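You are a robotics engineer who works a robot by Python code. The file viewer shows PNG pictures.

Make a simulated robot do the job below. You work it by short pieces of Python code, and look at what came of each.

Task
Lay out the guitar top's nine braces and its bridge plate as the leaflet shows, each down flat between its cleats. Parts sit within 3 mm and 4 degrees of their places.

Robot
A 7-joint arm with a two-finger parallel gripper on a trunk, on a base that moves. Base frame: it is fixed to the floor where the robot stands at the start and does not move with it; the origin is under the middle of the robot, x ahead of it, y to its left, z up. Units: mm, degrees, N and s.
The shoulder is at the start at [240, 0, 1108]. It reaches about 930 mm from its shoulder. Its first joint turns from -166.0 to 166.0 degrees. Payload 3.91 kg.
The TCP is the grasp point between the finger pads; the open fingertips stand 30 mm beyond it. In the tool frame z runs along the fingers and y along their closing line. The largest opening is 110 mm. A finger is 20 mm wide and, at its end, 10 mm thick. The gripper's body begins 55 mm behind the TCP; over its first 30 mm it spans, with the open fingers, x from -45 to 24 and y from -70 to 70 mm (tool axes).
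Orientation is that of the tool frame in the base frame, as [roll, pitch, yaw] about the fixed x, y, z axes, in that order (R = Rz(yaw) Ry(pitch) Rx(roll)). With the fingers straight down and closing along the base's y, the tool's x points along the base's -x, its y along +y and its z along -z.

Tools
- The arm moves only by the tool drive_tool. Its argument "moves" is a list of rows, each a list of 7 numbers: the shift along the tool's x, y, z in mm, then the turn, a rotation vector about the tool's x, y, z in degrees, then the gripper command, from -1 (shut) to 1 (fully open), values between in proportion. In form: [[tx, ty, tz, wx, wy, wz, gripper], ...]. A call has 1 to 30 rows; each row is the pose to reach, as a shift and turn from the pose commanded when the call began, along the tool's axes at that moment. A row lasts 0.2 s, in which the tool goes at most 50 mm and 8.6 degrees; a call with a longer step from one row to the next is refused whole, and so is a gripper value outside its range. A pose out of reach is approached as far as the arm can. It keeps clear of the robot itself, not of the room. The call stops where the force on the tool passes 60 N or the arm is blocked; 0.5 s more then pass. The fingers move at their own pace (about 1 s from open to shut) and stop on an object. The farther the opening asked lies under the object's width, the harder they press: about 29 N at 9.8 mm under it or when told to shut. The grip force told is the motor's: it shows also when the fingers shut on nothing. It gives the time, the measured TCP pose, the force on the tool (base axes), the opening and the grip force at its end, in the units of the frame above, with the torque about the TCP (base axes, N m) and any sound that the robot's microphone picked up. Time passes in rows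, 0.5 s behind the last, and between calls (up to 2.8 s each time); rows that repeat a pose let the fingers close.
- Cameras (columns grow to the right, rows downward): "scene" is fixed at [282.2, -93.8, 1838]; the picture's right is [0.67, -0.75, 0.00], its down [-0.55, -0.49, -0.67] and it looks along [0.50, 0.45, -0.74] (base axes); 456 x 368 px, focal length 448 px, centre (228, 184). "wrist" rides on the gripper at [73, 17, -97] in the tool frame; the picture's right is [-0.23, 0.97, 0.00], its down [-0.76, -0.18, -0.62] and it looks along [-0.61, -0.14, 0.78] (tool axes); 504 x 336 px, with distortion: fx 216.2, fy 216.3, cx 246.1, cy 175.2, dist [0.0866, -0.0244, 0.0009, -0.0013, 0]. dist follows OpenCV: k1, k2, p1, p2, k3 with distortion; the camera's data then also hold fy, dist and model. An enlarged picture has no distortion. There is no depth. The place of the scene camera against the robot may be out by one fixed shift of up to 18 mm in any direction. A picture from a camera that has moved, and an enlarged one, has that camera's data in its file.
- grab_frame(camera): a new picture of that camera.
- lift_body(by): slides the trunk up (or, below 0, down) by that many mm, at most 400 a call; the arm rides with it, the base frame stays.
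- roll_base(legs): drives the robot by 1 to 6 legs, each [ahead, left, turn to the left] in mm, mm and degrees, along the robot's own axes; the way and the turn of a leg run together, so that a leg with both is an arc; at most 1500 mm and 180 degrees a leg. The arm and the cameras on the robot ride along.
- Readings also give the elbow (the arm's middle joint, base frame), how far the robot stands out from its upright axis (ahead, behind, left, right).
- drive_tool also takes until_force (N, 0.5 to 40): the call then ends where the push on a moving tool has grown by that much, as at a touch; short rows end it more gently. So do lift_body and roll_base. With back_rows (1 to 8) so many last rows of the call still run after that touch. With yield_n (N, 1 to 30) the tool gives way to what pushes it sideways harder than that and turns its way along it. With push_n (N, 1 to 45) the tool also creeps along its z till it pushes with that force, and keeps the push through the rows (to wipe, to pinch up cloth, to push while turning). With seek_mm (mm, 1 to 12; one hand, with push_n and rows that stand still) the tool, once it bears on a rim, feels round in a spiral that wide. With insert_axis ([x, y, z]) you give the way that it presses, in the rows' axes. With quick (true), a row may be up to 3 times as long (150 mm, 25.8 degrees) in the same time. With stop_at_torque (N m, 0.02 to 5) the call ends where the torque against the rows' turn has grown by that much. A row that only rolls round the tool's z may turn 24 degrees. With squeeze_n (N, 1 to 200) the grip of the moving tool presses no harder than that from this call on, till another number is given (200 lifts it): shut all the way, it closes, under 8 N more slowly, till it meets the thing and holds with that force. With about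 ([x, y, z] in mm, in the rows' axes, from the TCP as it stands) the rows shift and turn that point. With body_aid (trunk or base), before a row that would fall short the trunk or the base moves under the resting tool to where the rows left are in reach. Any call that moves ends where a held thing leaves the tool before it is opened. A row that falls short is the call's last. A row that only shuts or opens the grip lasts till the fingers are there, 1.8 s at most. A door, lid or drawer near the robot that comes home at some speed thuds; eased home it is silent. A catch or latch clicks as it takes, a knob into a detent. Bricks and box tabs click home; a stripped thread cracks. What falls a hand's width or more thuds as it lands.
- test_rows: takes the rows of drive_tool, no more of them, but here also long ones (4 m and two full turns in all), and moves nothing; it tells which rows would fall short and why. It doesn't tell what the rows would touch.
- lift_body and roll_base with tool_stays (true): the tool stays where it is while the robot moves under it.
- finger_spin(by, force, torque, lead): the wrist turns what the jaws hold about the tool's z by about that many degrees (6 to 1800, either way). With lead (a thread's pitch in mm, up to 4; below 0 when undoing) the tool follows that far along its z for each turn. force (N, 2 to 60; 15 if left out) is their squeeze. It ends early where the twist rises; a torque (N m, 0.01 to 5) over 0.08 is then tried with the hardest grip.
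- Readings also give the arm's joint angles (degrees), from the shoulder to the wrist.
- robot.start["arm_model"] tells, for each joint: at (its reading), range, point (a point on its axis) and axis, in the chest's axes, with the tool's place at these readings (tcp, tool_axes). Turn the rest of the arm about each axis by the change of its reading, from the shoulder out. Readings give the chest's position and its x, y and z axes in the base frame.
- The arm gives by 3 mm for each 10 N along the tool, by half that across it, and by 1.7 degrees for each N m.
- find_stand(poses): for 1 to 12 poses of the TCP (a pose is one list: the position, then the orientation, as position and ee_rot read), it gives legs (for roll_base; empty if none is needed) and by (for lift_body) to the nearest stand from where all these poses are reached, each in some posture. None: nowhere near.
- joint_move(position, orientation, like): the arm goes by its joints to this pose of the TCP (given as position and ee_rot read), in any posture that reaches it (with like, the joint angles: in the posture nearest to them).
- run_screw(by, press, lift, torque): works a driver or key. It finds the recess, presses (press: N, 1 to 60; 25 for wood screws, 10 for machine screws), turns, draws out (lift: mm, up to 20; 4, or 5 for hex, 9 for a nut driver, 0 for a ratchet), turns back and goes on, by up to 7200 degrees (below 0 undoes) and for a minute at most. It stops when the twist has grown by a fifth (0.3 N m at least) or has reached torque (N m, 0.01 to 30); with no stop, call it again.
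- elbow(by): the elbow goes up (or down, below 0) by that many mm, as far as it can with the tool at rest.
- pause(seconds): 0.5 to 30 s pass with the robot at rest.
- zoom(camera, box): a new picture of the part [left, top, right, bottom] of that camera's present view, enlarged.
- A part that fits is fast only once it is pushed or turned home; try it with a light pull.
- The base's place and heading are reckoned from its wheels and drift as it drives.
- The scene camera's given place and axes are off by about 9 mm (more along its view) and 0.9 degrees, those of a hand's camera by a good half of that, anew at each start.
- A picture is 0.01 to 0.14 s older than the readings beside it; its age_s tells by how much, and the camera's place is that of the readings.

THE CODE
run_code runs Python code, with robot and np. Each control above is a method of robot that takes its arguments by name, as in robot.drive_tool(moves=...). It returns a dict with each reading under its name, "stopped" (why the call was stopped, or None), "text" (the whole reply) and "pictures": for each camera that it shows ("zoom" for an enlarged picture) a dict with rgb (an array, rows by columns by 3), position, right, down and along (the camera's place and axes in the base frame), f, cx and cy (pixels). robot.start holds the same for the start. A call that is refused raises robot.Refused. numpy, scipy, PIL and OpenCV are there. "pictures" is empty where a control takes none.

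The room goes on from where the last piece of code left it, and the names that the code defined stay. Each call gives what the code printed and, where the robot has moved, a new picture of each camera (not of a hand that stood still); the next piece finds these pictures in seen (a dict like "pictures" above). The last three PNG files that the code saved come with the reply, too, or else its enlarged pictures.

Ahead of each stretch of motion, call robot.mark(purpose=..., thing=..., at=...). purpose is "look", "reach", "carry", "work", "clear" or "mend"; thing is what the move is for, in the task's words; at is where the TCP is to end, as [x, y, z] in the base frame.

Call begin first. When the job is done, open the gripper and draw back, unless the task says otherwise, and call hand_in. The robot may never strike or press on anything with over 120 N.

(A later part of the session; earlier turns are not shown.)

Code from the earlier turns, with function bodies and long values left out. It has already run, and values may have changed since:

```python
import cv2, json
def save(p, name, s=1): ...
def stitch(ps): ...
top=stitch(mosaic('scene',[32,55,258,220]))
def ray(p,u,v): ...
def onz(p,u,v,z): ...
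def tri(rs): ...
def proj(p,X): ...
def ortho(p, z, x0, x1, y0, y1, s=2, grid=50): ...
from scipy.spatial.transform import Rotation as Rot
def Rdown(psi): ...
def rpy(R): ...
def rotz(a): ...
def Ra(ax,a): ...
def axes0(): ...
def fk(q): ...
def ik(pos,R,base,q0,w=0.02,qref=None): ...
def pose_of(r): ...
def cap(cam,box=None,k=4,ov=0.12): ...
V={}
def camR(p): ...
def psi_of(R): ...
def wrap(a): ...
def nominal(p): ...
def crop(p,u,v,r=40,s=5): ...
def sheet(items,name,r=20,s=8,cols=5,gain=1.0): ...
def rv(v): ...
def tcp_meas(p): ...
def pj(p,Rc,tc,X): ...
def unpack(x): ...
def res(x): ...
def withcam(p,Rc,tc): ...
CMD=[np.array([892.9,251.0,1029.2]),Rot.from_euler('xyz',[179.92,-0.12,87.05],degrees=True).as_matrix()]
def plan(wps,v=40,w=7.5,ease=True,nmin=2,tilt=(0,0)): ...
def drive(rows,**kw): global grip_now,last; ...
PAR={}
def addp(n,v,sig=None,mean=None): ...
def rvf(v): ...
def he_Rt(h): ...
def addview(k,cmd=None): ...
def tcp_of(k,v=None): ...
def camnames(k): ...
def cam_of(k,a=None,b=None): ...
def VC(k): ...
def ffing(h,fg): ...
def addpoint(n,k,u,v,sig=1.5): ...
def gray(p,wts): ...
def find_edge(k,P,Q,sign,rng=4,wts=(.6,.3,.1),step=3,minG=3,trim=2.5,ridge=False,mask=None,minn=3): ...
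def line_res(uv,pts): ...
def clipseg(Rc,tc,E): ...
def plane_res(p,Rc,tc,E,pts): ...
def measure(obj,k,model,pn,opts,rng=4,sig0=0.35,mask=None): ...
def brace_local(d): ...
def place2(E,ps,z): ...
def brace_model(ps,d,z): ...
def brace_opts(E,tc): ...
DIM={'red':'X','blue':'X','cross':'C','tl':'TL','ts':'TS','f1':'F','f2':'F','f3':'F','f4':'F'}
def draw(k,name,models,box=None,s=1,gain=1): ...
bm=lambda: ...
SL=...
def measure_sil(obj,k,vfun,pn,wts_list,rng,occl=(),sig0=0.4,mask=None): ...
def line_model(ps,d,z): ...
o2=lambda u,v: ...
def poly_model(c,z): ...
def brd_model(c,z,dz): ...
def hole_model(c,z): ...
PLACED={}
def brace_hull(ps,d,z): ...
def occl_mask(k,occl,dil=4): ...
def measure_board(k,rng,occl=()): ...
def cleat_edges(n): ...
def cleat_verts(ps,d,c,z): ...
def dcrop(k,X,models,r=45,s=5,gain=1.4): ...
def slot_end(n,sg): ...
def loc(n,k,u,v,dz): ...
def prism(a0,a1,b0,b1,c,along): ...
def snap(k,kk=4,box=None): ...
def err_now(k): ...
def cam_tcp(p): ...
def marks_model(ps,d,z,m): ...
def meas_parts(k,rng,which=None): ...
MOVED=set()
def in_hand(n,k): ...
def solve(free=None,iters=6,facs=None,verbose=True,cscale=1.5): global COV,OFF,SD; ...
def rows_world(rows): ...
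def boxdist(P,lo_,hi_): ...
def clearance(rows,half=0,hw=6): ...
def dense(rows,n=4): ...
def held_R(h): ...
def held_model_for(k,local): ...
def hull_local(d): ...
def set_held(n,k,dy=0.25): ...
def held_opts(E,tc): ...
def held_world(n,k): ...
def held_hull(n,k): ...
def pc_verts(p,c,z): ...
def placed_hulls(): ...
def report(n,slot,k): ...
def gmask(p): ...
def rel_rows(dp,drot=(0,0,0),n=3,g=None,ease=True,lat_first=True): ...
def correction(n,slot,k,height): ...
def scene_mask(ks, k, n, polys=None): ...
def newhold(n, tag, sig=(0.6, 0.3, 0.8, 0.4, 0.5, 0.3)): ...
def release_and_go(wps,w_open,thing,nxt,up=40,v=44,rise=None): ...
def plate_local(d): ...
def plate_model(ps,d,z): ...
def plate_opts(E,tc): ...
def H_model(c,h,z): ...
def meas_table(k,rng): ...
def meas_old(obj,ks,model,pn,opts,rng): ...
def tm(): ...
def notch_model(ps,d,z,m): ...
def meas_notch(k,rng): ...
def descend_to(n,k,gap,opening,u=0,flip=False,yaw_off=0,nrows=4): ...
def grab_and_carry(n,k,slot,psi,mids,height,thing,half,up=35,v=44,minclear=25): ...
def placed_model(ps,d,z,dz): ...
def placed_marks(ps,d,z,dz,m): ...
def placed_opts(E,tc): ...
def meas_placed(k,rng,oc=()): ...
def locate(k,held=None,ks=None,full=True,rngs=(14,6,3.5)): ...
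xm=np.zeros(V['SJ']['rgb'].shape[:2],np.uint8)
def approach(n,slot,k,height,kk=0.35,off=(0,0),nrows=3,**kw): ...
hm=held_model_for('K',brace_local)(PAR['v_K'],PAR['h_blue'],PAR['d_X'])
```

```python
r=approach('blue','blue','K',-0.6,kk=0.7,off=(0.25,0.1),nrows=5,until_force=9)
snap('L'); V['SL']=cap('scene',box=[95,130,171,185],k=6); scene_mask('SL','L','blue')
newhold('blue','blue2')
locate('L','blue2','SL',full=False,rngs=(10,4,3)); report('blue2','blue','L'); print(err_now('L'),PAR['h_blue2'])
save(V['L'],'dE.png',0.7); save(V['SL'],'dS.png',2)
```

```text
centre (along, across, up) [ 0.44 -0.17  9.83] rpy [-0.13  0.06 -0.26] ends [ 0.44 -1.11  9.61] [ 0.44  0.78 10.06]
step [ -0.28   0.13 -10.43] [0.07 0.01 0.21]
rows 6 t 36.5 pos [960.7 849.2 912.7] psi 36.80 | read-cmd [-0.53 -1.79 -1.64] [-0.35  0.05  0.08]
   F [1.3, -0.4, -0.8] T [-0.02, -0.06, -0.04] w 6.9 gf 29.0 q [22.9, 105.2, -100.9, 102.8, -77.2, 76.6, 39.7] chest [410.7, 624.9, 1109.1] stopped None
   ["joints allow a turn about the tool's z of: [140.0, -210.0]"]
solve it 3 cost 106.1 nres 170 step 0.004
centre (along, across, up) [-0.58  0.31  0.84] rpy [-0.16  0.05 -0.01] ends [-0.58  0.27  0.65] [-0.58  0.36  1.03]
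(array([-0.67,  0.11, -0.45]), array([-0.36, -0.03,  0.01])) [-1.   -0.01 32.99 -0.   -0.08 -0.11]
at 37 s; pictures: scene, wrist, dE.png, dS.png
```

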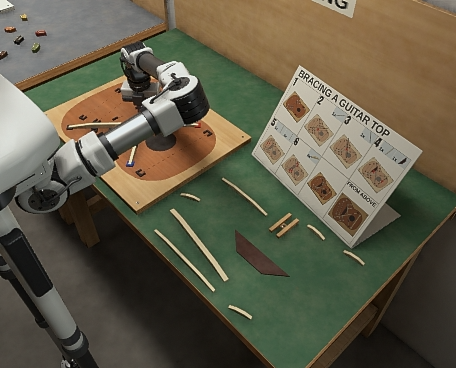

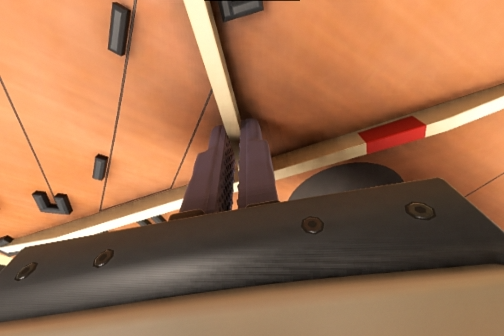

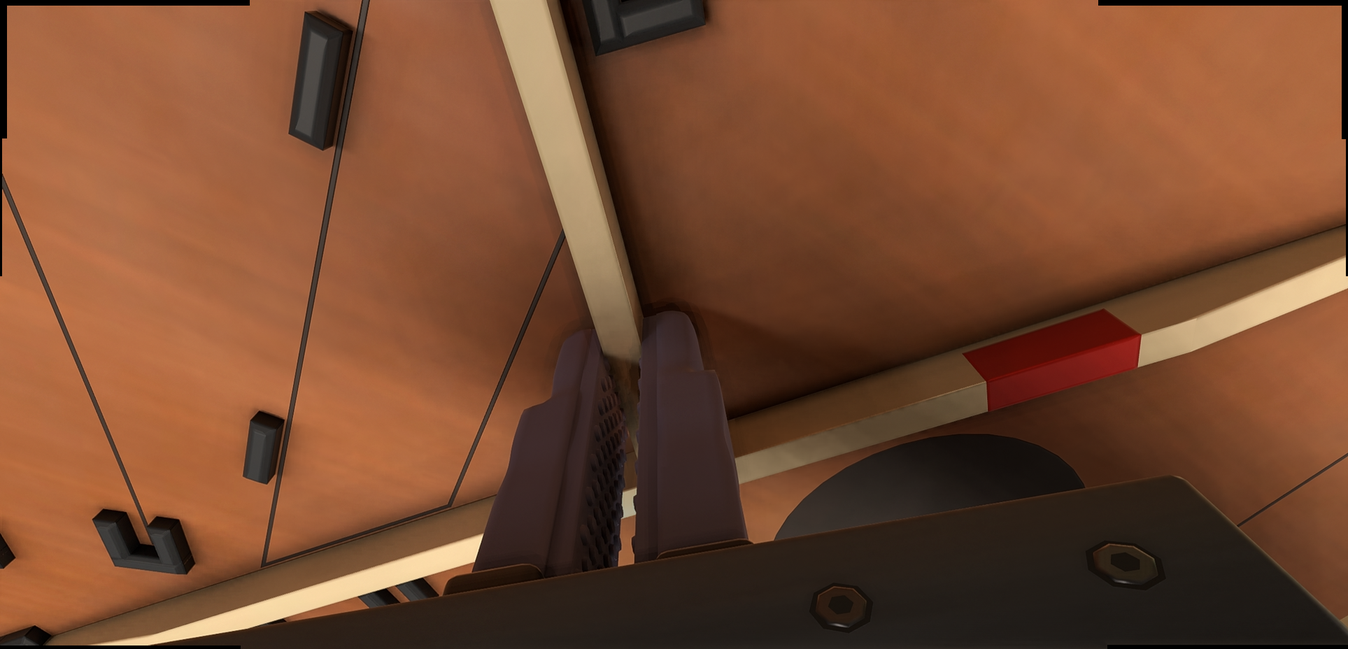

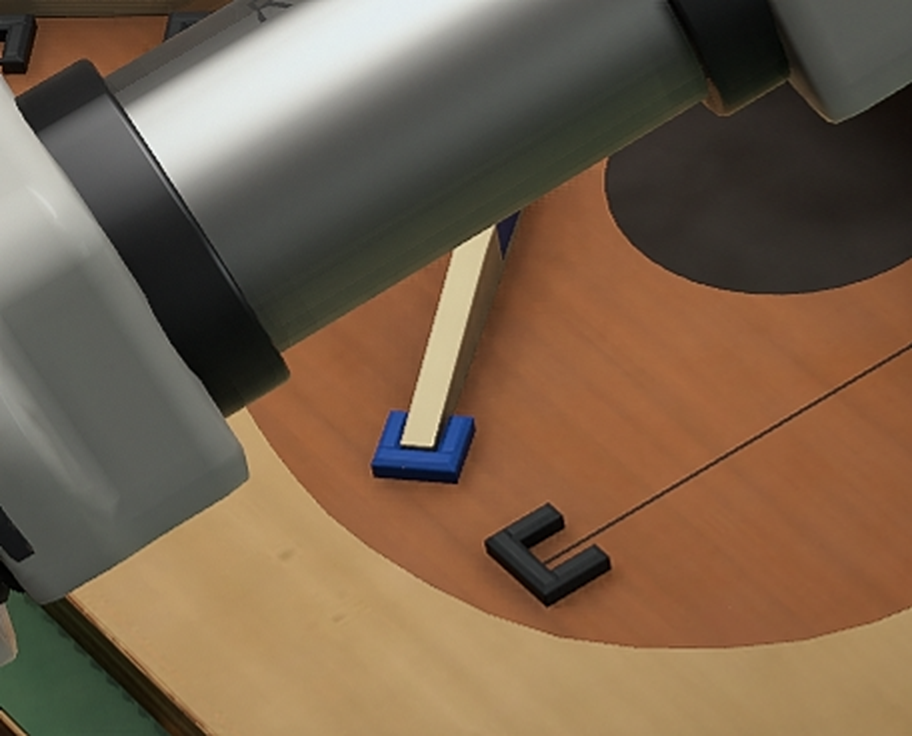

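```python
robot.mark(purpose='work', thing='blue X brace', at=[float(a) for a in CMD[0]-[0,0,1.4]])
rows=rel_rows([0.3,0.2,-1.4],n=1); r=drive(rows*2)
assert 1<r['contact_force'][2]<12
b=PAR['b_cross']
r=release_and_go([(880,680,980,52,28),(b[0],b[1],940,b[2],30)],24,'blue X brace','cross brace')
PLACED['blue']=1
def look_table(k,full=False):
    snap(k)
    for rng in (12,5,3):
        meas_table(k,rng); solve(free=['v_'+k] if (rng>4 or not full) else None,iters=6,verbose=rng<4)
    print('err',err_now(k)); draw(k,'s.png',tm(),s=0.7,gain=1.2)
look_table('M')
ih=in_hand('cross','M'); print(ih[0],rpy(ih[1]))
V['SM']=cap('scene',box=[50,60,230,200],k=6); save(V['SM'],'SH.png')
```

```text
rows 2 t 37.0 pos [960.8 849.2 912.5] psi 36.80 | read-cmd [-0.73 -1.99 -0.44] [-0.35  0.05  0.08]
   F [0.2, -0.8, 5.3] T [0.01, 0.0, -0.07] w 6.9 gf 28.9 q [22.9, 105.1, -100.9, 102.7, -77.2, 76.6, 39.7] chest [410.3, 624.8, 1109.2] stopped None
   ["joints allow a turn about the tool's z of: [140.0, -210.0]"]
rows 1 t 38.2 pos [960.7 849.2 912.5] psi 36.80 | read-cmd [-0.83 -1.99 -0.44] [-0.35  0.05  0.08]
   F [0.4, 0.1, -0.6] T [-0.01, 0.0, 0.02] w 23.9 gf 0.1 q [22.9, 105.2, -100.9, 102.8, -77.2, 76.6, 39.7] chest [410.7, 624.9, 1109.1] stopped None
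   ['mean force: [-0.09, -0.3, -0.01]', "joints allow a turn about the tool's z of: [140.0, -210.0]"]
clear [999.   248.77 256.58 244.86] 15
rows 15 t 41.8 pos [744.2 397.2 940.9] psi 77.20 | read-cmd [1.46 0.5  0.9 ] [-0.2   0.46  0.24]
   F [0.2, 1.1, -1.0] T [0.01, -0.02, -0.02] w 29.8 gf 0.0 q [112.5, 93.3, -84.5, 137.3, -83.7, 91.7, -52.5] chest [409.5, 624.4, 1108.5] stopped None
   ["joints allow a turn about the tool's z of: [220.0, -120.0]"]
solve it 5 cost 21.2 nres 38 step 0.006
err (array([0.47, 1.07, 0.28]), array([-0.14,  0.37,  0.19]))
[-0.85  0.24 79.87] [179.67   0.22   0.19]
at 42 s; pictures: scene, wrist, s.png, SH.png
```

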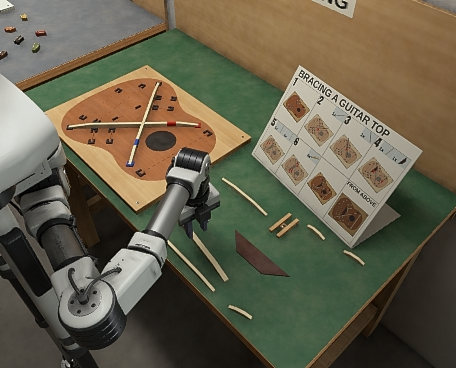

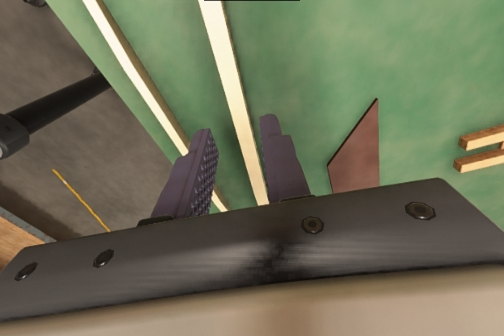

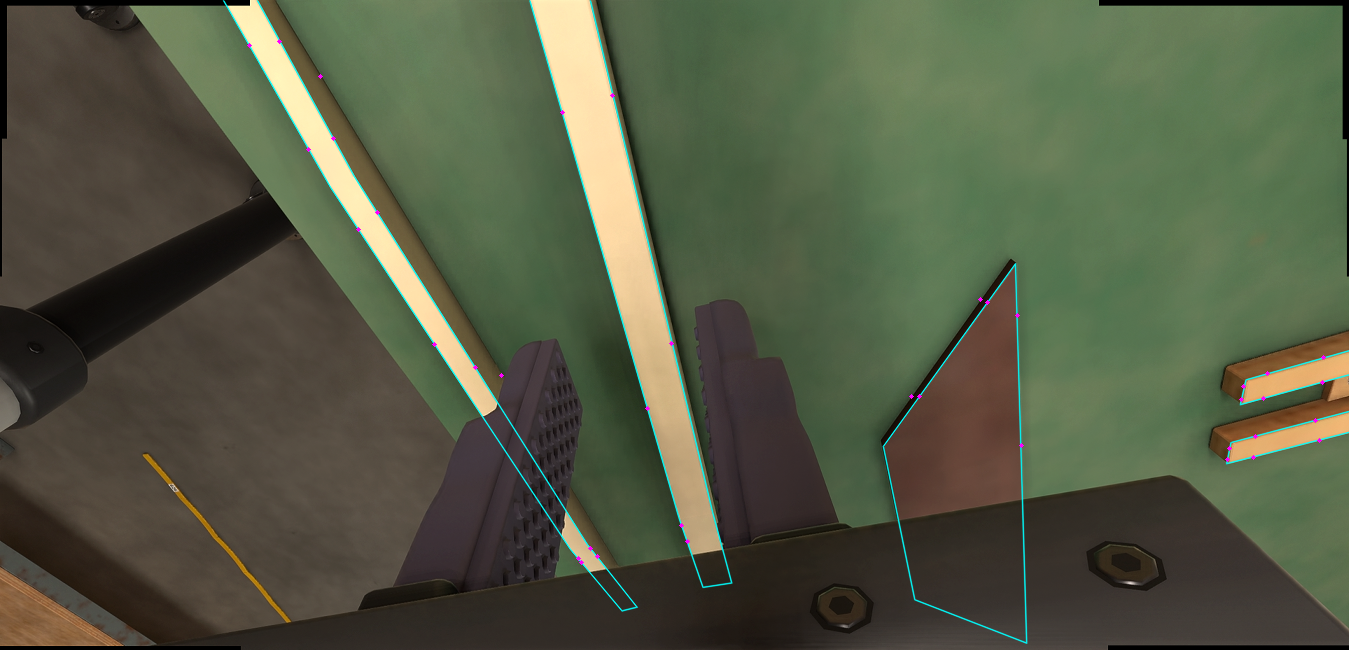

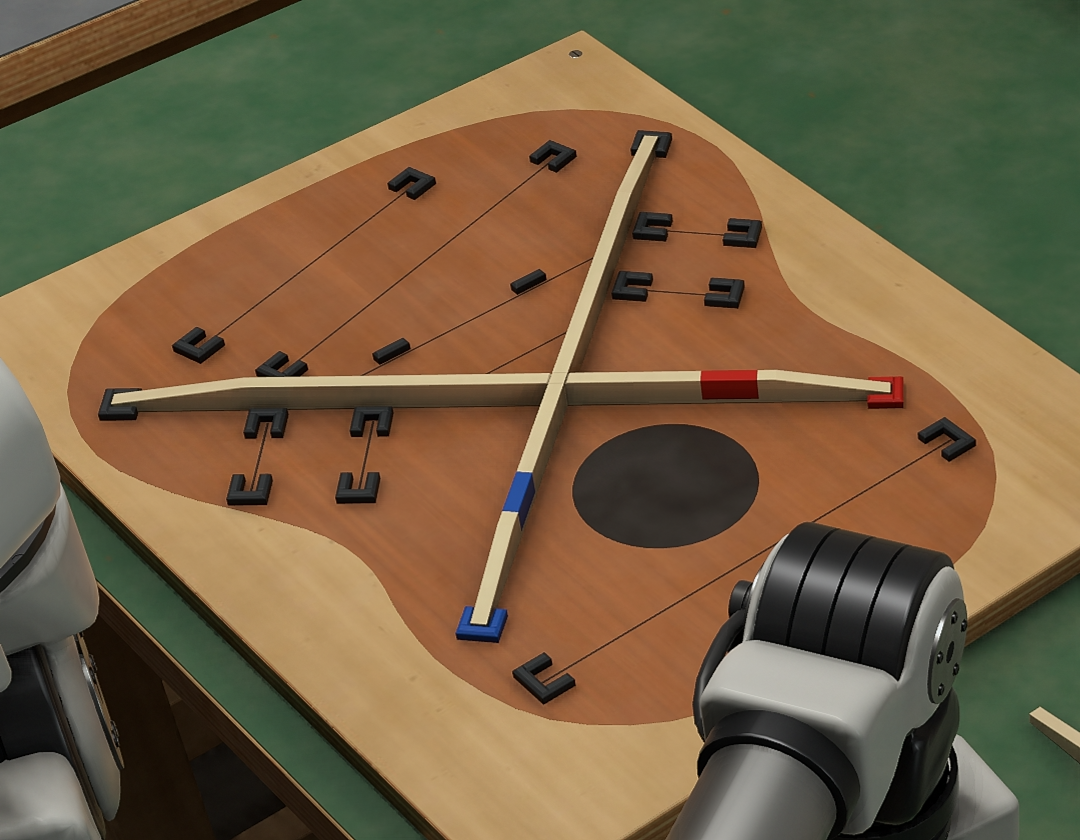

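```python
def descend_to(n,k,gap,opening,u=0,yaw_off=0,nrows=4,kk=0.3):
    b=PAR['b_'+n]; t,R=tcp_of(k); psi=psi_of(R); a=b[2]+yaw_off; e,er=err_now(k)
    if abs(wrap(a-psi))>90: a+=180
    tgt=np.array([*(b[:2]+u*rotz(a)[:2,0]),PAR['zt'][0]+30+gap]); rot=Rot.from_matrix(Rdown(a)@R.T).as_rotvec(degrees=True); rot[:2]*=0.5; rot[2]+=(1-kk)*er[2]
    dp=tgt-t; dp[:2]+=(1-kk)*e[:2]; print('shift',dp,rot)
    return drive(rel_rows(dp,rot,nrows,g=opening/55-1))
r=descend_to('cross','M',3,30)
look_table('N'); ih=in_hand('cross','N'); print(ih[0],rpy(ih[1]))
V['SN']=cap('scene',box=[160,200,260,300],k=6); draw('SN','s2.png',tm(),s=1.5);
```

```text
shift [ -0.14  -0.32 -46.87] [ 0.07 -0.19 -0.06]
rows 4 t 43.0 pos [742.3 396.2 892.9] psi 77.00 | read-cmd [-0.3  -0.17 -0.23] [-0.23 -0.08  0.1 ]
   F [0.5, 0.2, 0.0] T [0.02, 0.0, -0.01] w 29.8 gf 0.1 q [113.0, 90.3, -92.3, 137.9, -91.7, 88.1, -52.5] chest [409.4, 624.4, 1108.5] stopped None
   ["joints allow a turn about the tool's z of: [220.0, -120.0]"]
solve it 5 cost 19.6 nres 20 step 0.005
err (array([0.19, 0.4 , 0.06]), array([-0.16, -0.04,  0.12]))
[-0.06 -0.17 32.78] [-179.76    0.04    0.06]
at 43 s; pictures: scene, wrist, s.png, s2.png
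```

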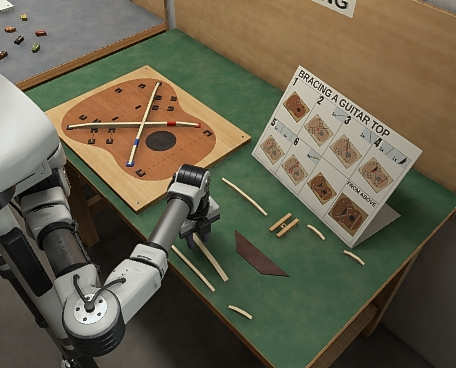

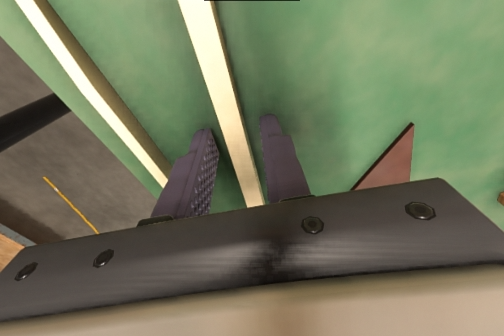

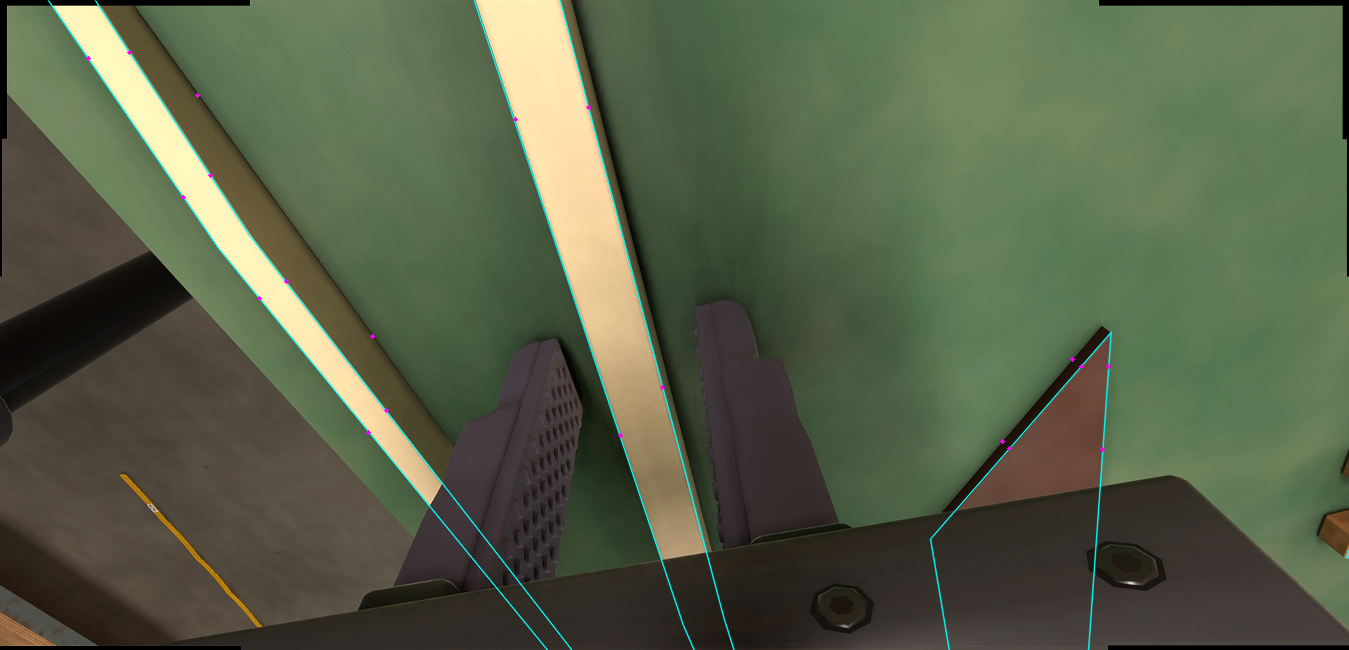

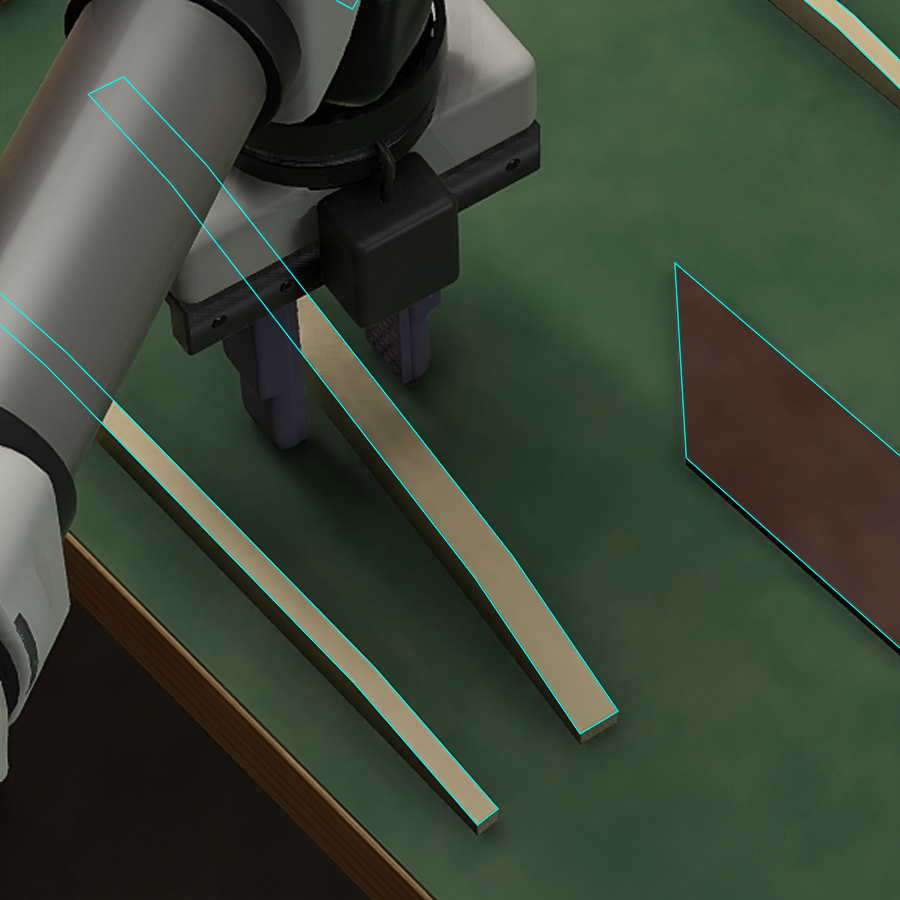

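```python
r=grab_and_carry('cross','N','cross',-4.4,[(810,520,962,45),(915,655,952,2)],13,'cross brace',133)
def look_held(k,n,slot,box=None,full=False):
    snap(k); ks='S'+k
    c,_=held_world(n,k); hull=held_hull(n,k); uv=proj(VC('top'),hull); uv=(uv-[top['cx'],top['cy']])/top['f']*447.7+[228,184]
    V[ks]=cap('scene',box=[uv[:,0].min()-8,uv[:,1].min()-8,uv[:,0].max()+8,uv[:,1].max()+8],k=6); scene_mask(ks,k,n)
    locate(k,n,ks,full=full,rngs=(14,6,3.5)); print('err',err_now(k),'h',PAR['h_'+n])
    hm=held_model_for(k,plate_local if DIM[n]=='P' else brace_local)(PAR['v_'+k],PAR['h_'+n],PAR['d_'+DIM[n]])
    draw(k,'dE.png',[hm],s=0.7); draw(ks,'dS.png',[hm],s=1.5)
    return report(n,slot,k)
look_held('O','cross','cross');
```

```text
rows 1 t 43.8 pos [742.4 396.2 892.8] psi 77.00 | read-cmd [-0.2  -0.17 -0.33] [-0.23 -0.08  0.1 ]
   F [0.3, -0.1, -0.8] T [0.03, 0.04, -0.02] w 11.2 gf 29.2 q [112.9, 90.3, -92.3, 137.9, -91.7, 88.1, -52.5] chest [409.5, 624.4, 1108.5] stopped None
   ['mean force: [-0.07, 0.0, 0.33]', "joints allow a turn about the tool's z of: [220.0, -120.0]"]
clear [151.4  202.53 155.3  204.29] 14
rows 14 t 47.0 pos [924.  671.  924.7] psi -4.70 | read-cmd [ 0.04  1.07 -1.15] [-0.28  0.22 -0.33]
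   F [-0.1, 0.4, -0.3] T [0.0, 0.0, -0.01] w 11.2 gf 28.8 q [53.1, 104.3, -94.9, 120.7, -79.9, 79.0, 70.1] chest [409.4, 624.4, 1108.6] stopped None
   ["joints allow a turn about the tool's z of: [100.0, -240.0]"]
solve it 4 cost 82.6 nres 132 step 0.009
err (array([0.11, 0.93, 0.36]), array([-0.45,  0.24, -0.37])) h [-0.06  0.02 32.99 -0.06  0.09  0.04]
centre (along, across, up) [-0.09  0.65 13.15] rpy [-0.53  0.3  -0.33] ends [-0.09 -0.11 12.46] [-0.08  1.42 13.84]
at 47 s; pictures: scene, wrist, dE.png, dS.png
```

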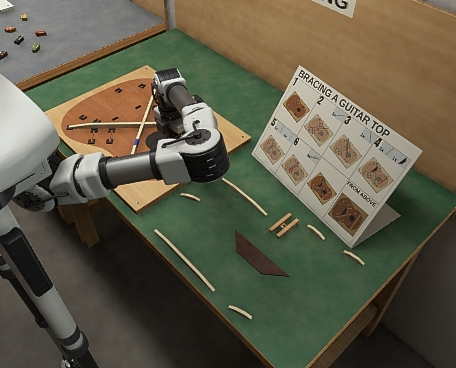

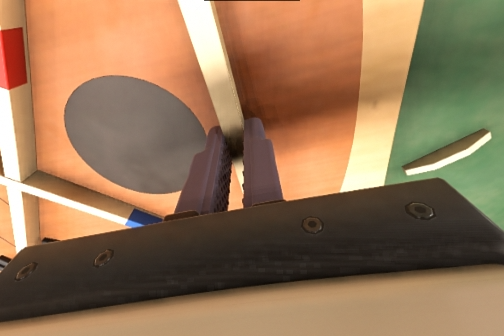

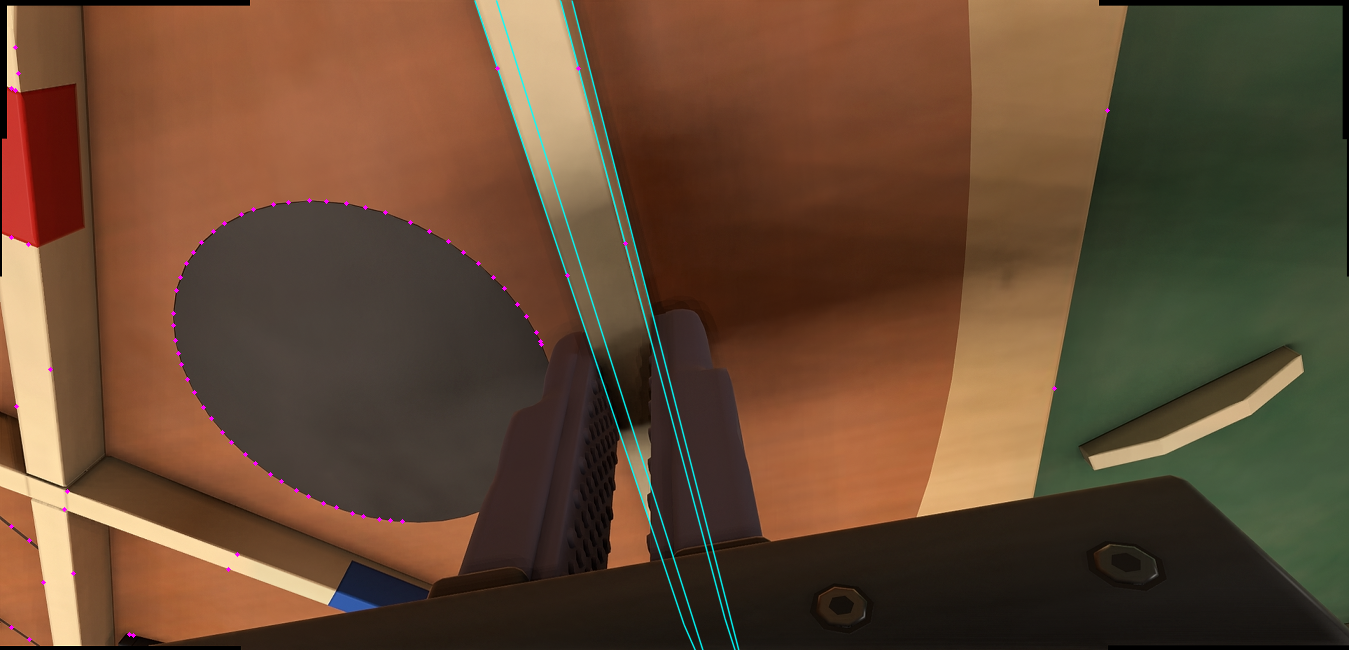

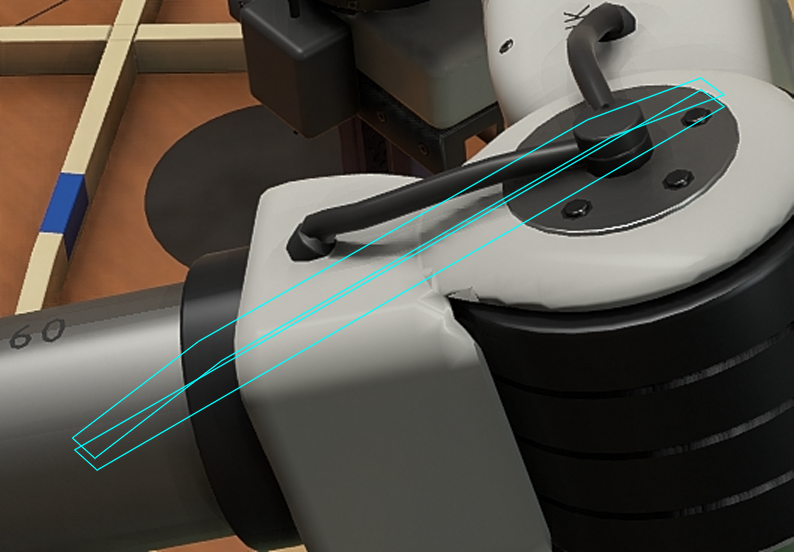

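```python
robot.mark(purpose='carry', thing='cross brace', at=[float(a) for a in CMD[0]-[0,0,13]])
r=approach('cross','cross','O',-1.2,kk=0.25,nrows=6,until_force=9)
newhold('cross','cross2'); look_held('P','cross2','cross');
```

```text
centre (along, across, up) [-0.09  0.65 13.15] rpy [-0.53  0.3  -0.33] ends [-0.09 -0.11 12.46] [-0.08  1.42 13.84]
step [ -0.08  -0.25 -14.35] [ 0.25 -0.17  0.05]
!!! stopped; CMD not updated
rows 7 t 48.8 pos [924.1 670.6 915.7] psi -4.60 | read-cmd [  0.14   0.67 -10.15] [ 0.2  -0.02 -0.23]
   F [0.8, 0.0, 1.4] T [-0.03, 0.0, 0.01] w 11.2 gf 28.5 q [53.4, 103.5, -95.9, 121.1, -81.2, 77.9, 70.3] chest [409.4, 624.4, 1108.5] stopped stopped in row 7: the force on the tool changed by as much as was asked; the commanded pose now lies on the row's line, as far along as the tool got
   ["joints allow a turn about the tool's z of: [100.0, -240.0]", "stopped in row 7: the force on the tool changed by as much as was asked; the commanded pose now lies on the row's line, as far along as the tool got"]
solve it 4 cost 81.2 nres 132 step 0.008
err (array([-1.  ,  0.16, -9.53]), array([-0.02, -0.04, -0.34])) h [-0.07 -0.15 33.8  -0.04  0.62 -0.08]
centre (along, across, up) [-0.99  0.23  2.45] rpy [-0.05  0.57 -0.42] ends [-1.   -0.73  1.12] [-0.98  1.2   3.77]
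at 49 s; pictures: scene, wrist, dE.png, dS.png
```

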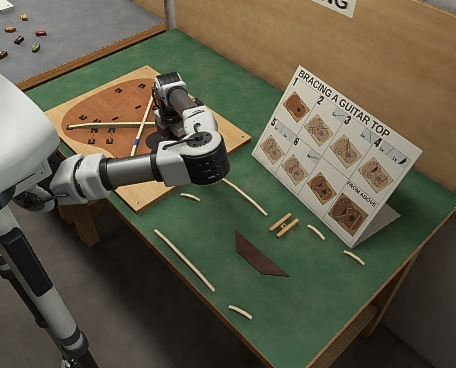

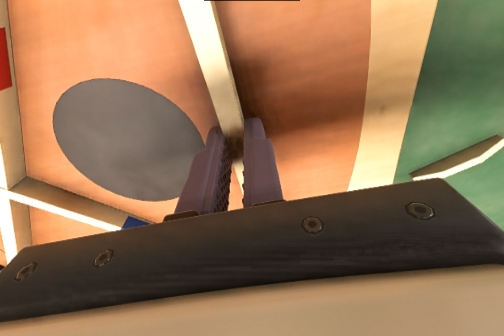

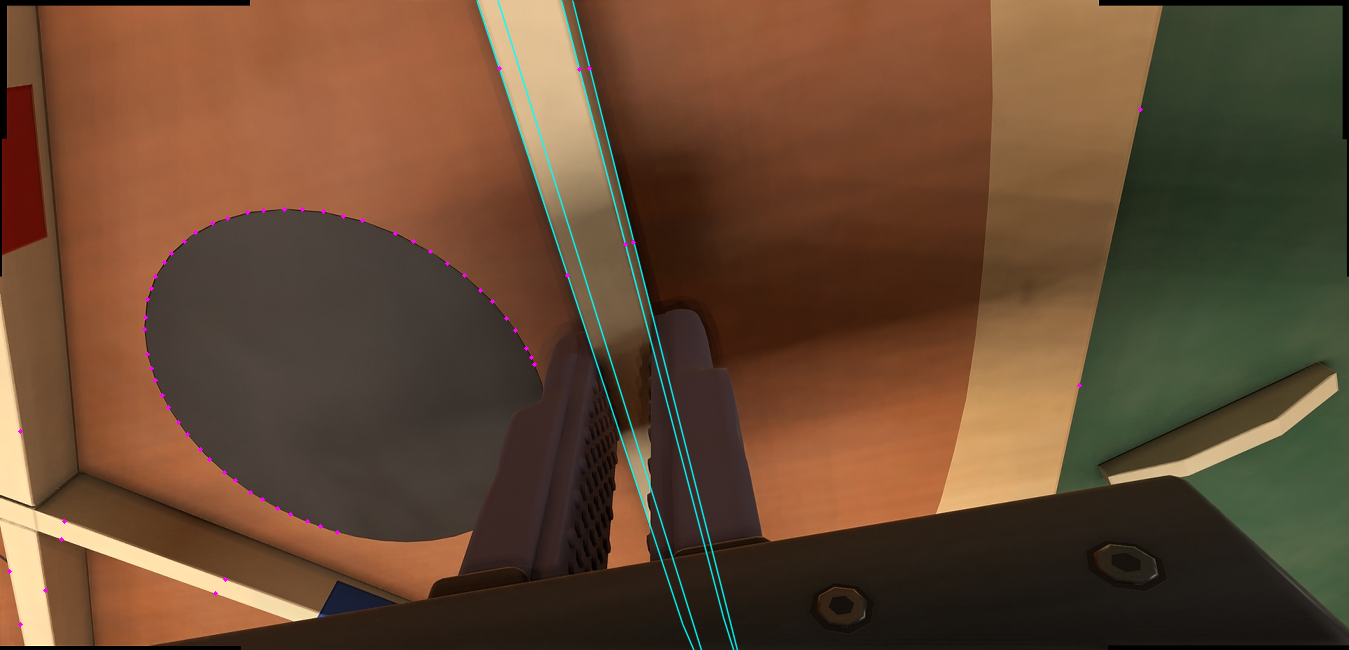

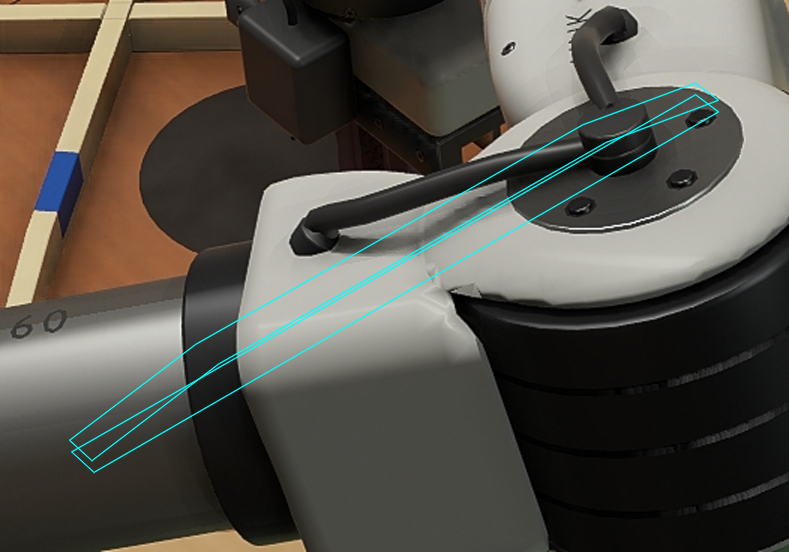

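```python
t,R=tcp_of('P'); CMD[0]=t+[0,0,-0.5]; CMD[1]=Rdown(psi_of(R)+0.15)
robot.mark(purpose='mend', thing='cross brace', at=[float(a) for a in t-[0,0,3]])
Rs=rotz(PAR['s_cross'][2]); lat=Rs@[1.0,-0.25,0]
rows=[rel_rows(lat*a+[0,0,z_],[0,0,0.4*a],n=1)[0] for a,z_ in ((0.7,0.3),(1,0.3),(1,-1.0),(1,-2.4),(1,-3.4),(1,-3.4))]
r=drive(rows,until_force=10)
newhold('cross','cross3',sig=(0.6,0.3,0.8,0.4,1.0,0.3)); look_held('Q','cross3','cross');
```

```text
rows 6 t 50.2 pos [924.  668.8 912.2] psi -4.40 | read-cmd [ 0.07 -0.97 -0.21] [ 0.26 -0.52 -0.24]
   F [-0.5, 1.6, 2.2] T [-0.03, -0.22, -0.02] w 11.2 gf 29.2 q [53.4, 103.4, -96.3, 121.2, -82.0, 77.5, 70.2] chest [409.3, 624.4, 1108.6] stopped None
   ["joints allow a turn about the tool's z of: [100.0, -240.0]"]
solve it 3 cost 81.6 nres 140 step 0.005
err (array([ 0.12, -0.51,  1.16]), array([-0.01, -0.54, -0.36])) h [-0.07 -0.12 33.34 -0.    0.86  0.16]
centre (along, across, up) [ 0.45 -0.53  0.17] rpy [0.03 0.32 0.02] ends [ 0.45 -0.48 -0.57] [ 0.45 -0.57  0.91]
at 50 s; pictures: scene, wrist, dE.png, dS.png
```

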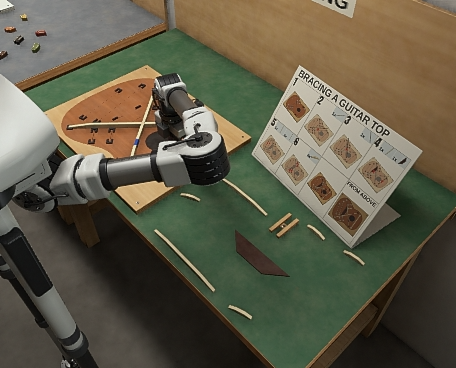

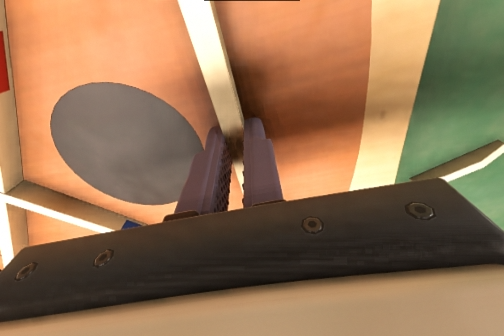

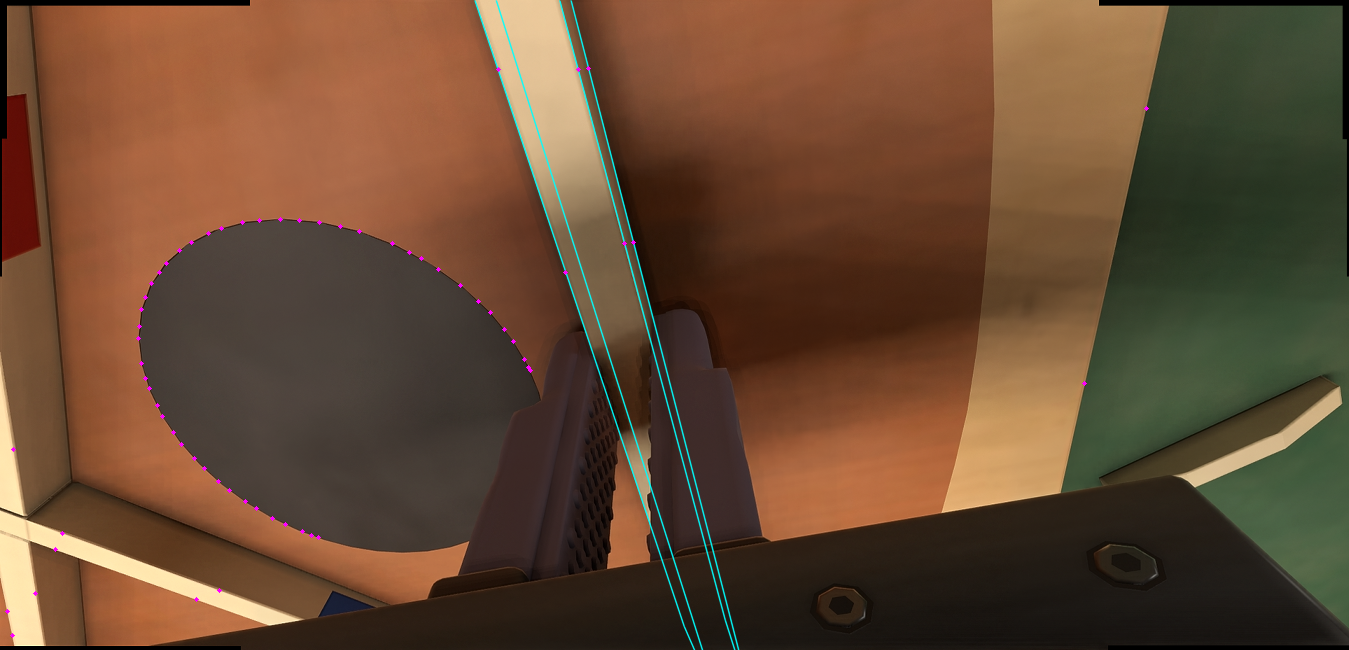

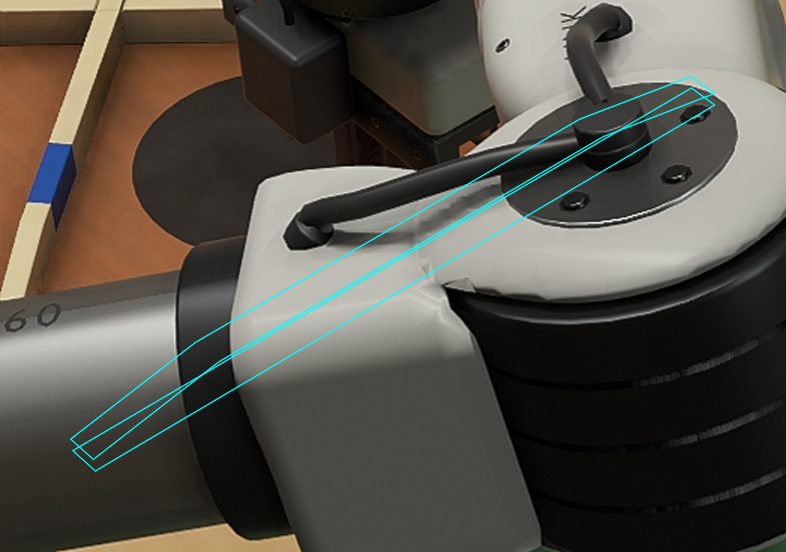

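```python
b=PAR['b_plate']
r=release_and_go([(860,440,965,45,50),(b[0],b[1],930,b[2]+180,64)],27,'cross brace','bridge plate')
PLACED['cross']=1
look_table('R',full=True)
t,R=tcp_of('R'); print(R.T@(np.array([*PAR['b_plate'][:2],PAR['zt'][0]])-t),psi_of(R),PAR['b_plate'],PAR['d_P'],PAR['zt'],PAR['fg'])
V['SR']=cap('scene',box=[50,60,230,200],k=6); save(V['SR'],'SH.png')
```

```text
rows 1 t 51.0 pos [924.3 669.1 910.9] psi -4.30 | read-cmd [ 0.37 -0.67 -1.51] [ 0.21  0.18 -0.14]
   F [-0.4, -0.7, 0.6] T [0.0, 0.01, 0.01] w 27.1 gf 0.1 q [53.2, 103.2, -96.5, 120.8, -81.5, 77.8, 69.8] chest [409.4, 624.4, 1108.6] stopped None
   ['mean force: [-0.37, 0.09, 1.22]', "joints allow a turn about the tool's z of: [100.0, -240.0]"]
clear [999.   184.47 149.24 188.49] 15
rows 15 t 54.8 pos [810.3 261.7 927. ] psi 85.40 | read-cmd [-1.29  0.09 -3.  ] [ 0.22  0.28 -0.14]
   F [-0.7, -0.1, 0.2] T [-0.04, 0.01, 0.01] w 64.1 gf 0.1 q [104.8, 93.4, -89.0, 109.5, -86.3, 90.2, -81.1] chest [409.5, 624.4, 1108.3] stopped None
   ["joints allow a turn about the tool's z of: [250.0, -90.0]"]
solve it 5 cost 521.4 nres 2643 step 0.056
err (array([-1.08, -0.62, -2.92]), array([ 0.26,  0.34, -0.05]))
[ 0.51  1.41 66.82] 85.48555628144099 [811.55 261.7  -94.49] [192.53  89.25  44.89   3.31] [860.26] [ 0.79 -0.22 -0.21]
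at 55 s; pictures: scene, wrist, s.png, SH.png
```

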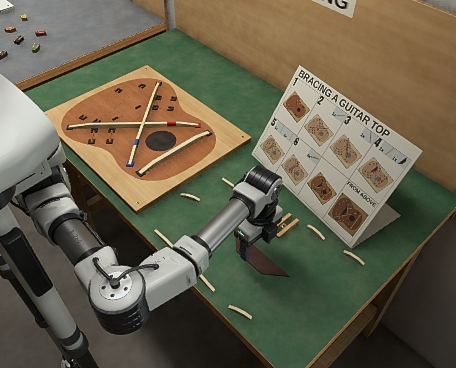

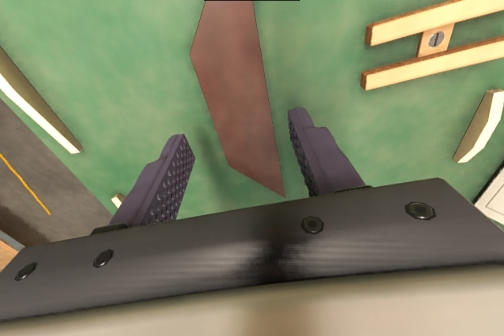

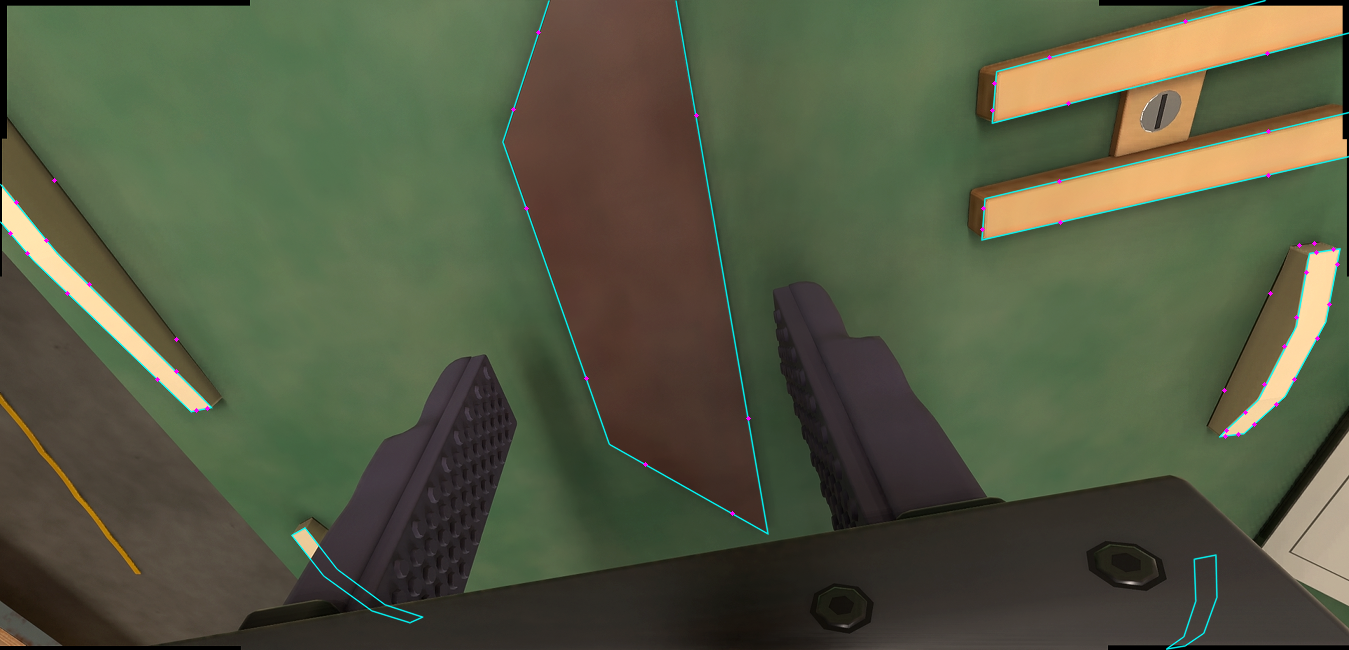

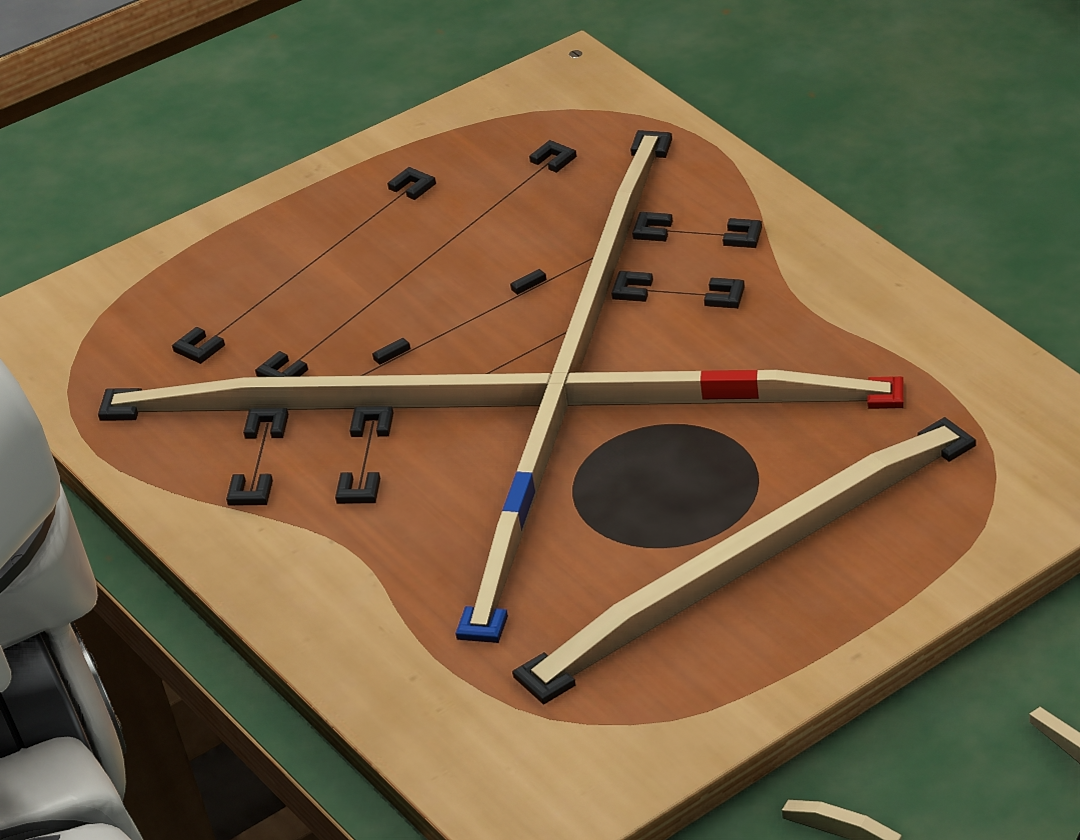

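```python
def rebase(k,frac=1.0):
    t,R=tcp_of(k); CMD[0]=t.copy(); CMD[1]=R.copy()
rebase('R'); CMD[0]+=[0.5,0.2,0.3]
t,R=tcp_of('R'); b=PAR['b_plate']
tgt=np.array([b[0],b[1],PAR['zt'][0]+29.9]); rot=Rot.from_matrix(Rdown(b[2]+180)@R.T).as_rotvec(degrees=True); rot[:2]*=0.8
dp=tgt-t+[-0.5,-0.2,0]; print(dp,rot)
rows=[rel_rows(dp*[a,a,c],rot*a,n=1,g=56/55-1)[0] for a,c in ((.4,.35),(.8,.68),(1,.88),(1,.96),(1,1),(1,1))]
r=drive(rows)
look_table('T')
t,R=tcp_of('T'); print(R.T@(np.array([*PAR['b_plate'][:2],PAR['zt'][0]])-t),rpy(R))
```

```text
[  0.54   0.5  -36.92] [-0.21 -0.27  0.02]
rows 6 t 56.0 pos [812.7 261.5 891.4] psi 85.60 | read-cmd [ 1.15 -0.2   0.94] [-0.25 -0.05  0.09]
   F [0.0, 0.6, 0.2] T [-0.03, -0.03, 0.02] w 55.9 gf 0.1 q [104.6, 90.9, -92.6, 109.8, -90.2, 87.2, -80.7] chest [409.5, 624.4, 1108.3] stopped None
   ["joints allow a turn about the tool's z of: [250.0, -90.0]"]
solve it 3 cost 12.5 nres 36 step 0.002
err (array([ 0.7 , -0.08,  0.19]), array([-0.1 , -0.06, -0.04]))
[ 0.05 -0.7  30.39] [-179.99    0.05   85.47]
at 56 s; pictures: scene, wrist, s.png
```

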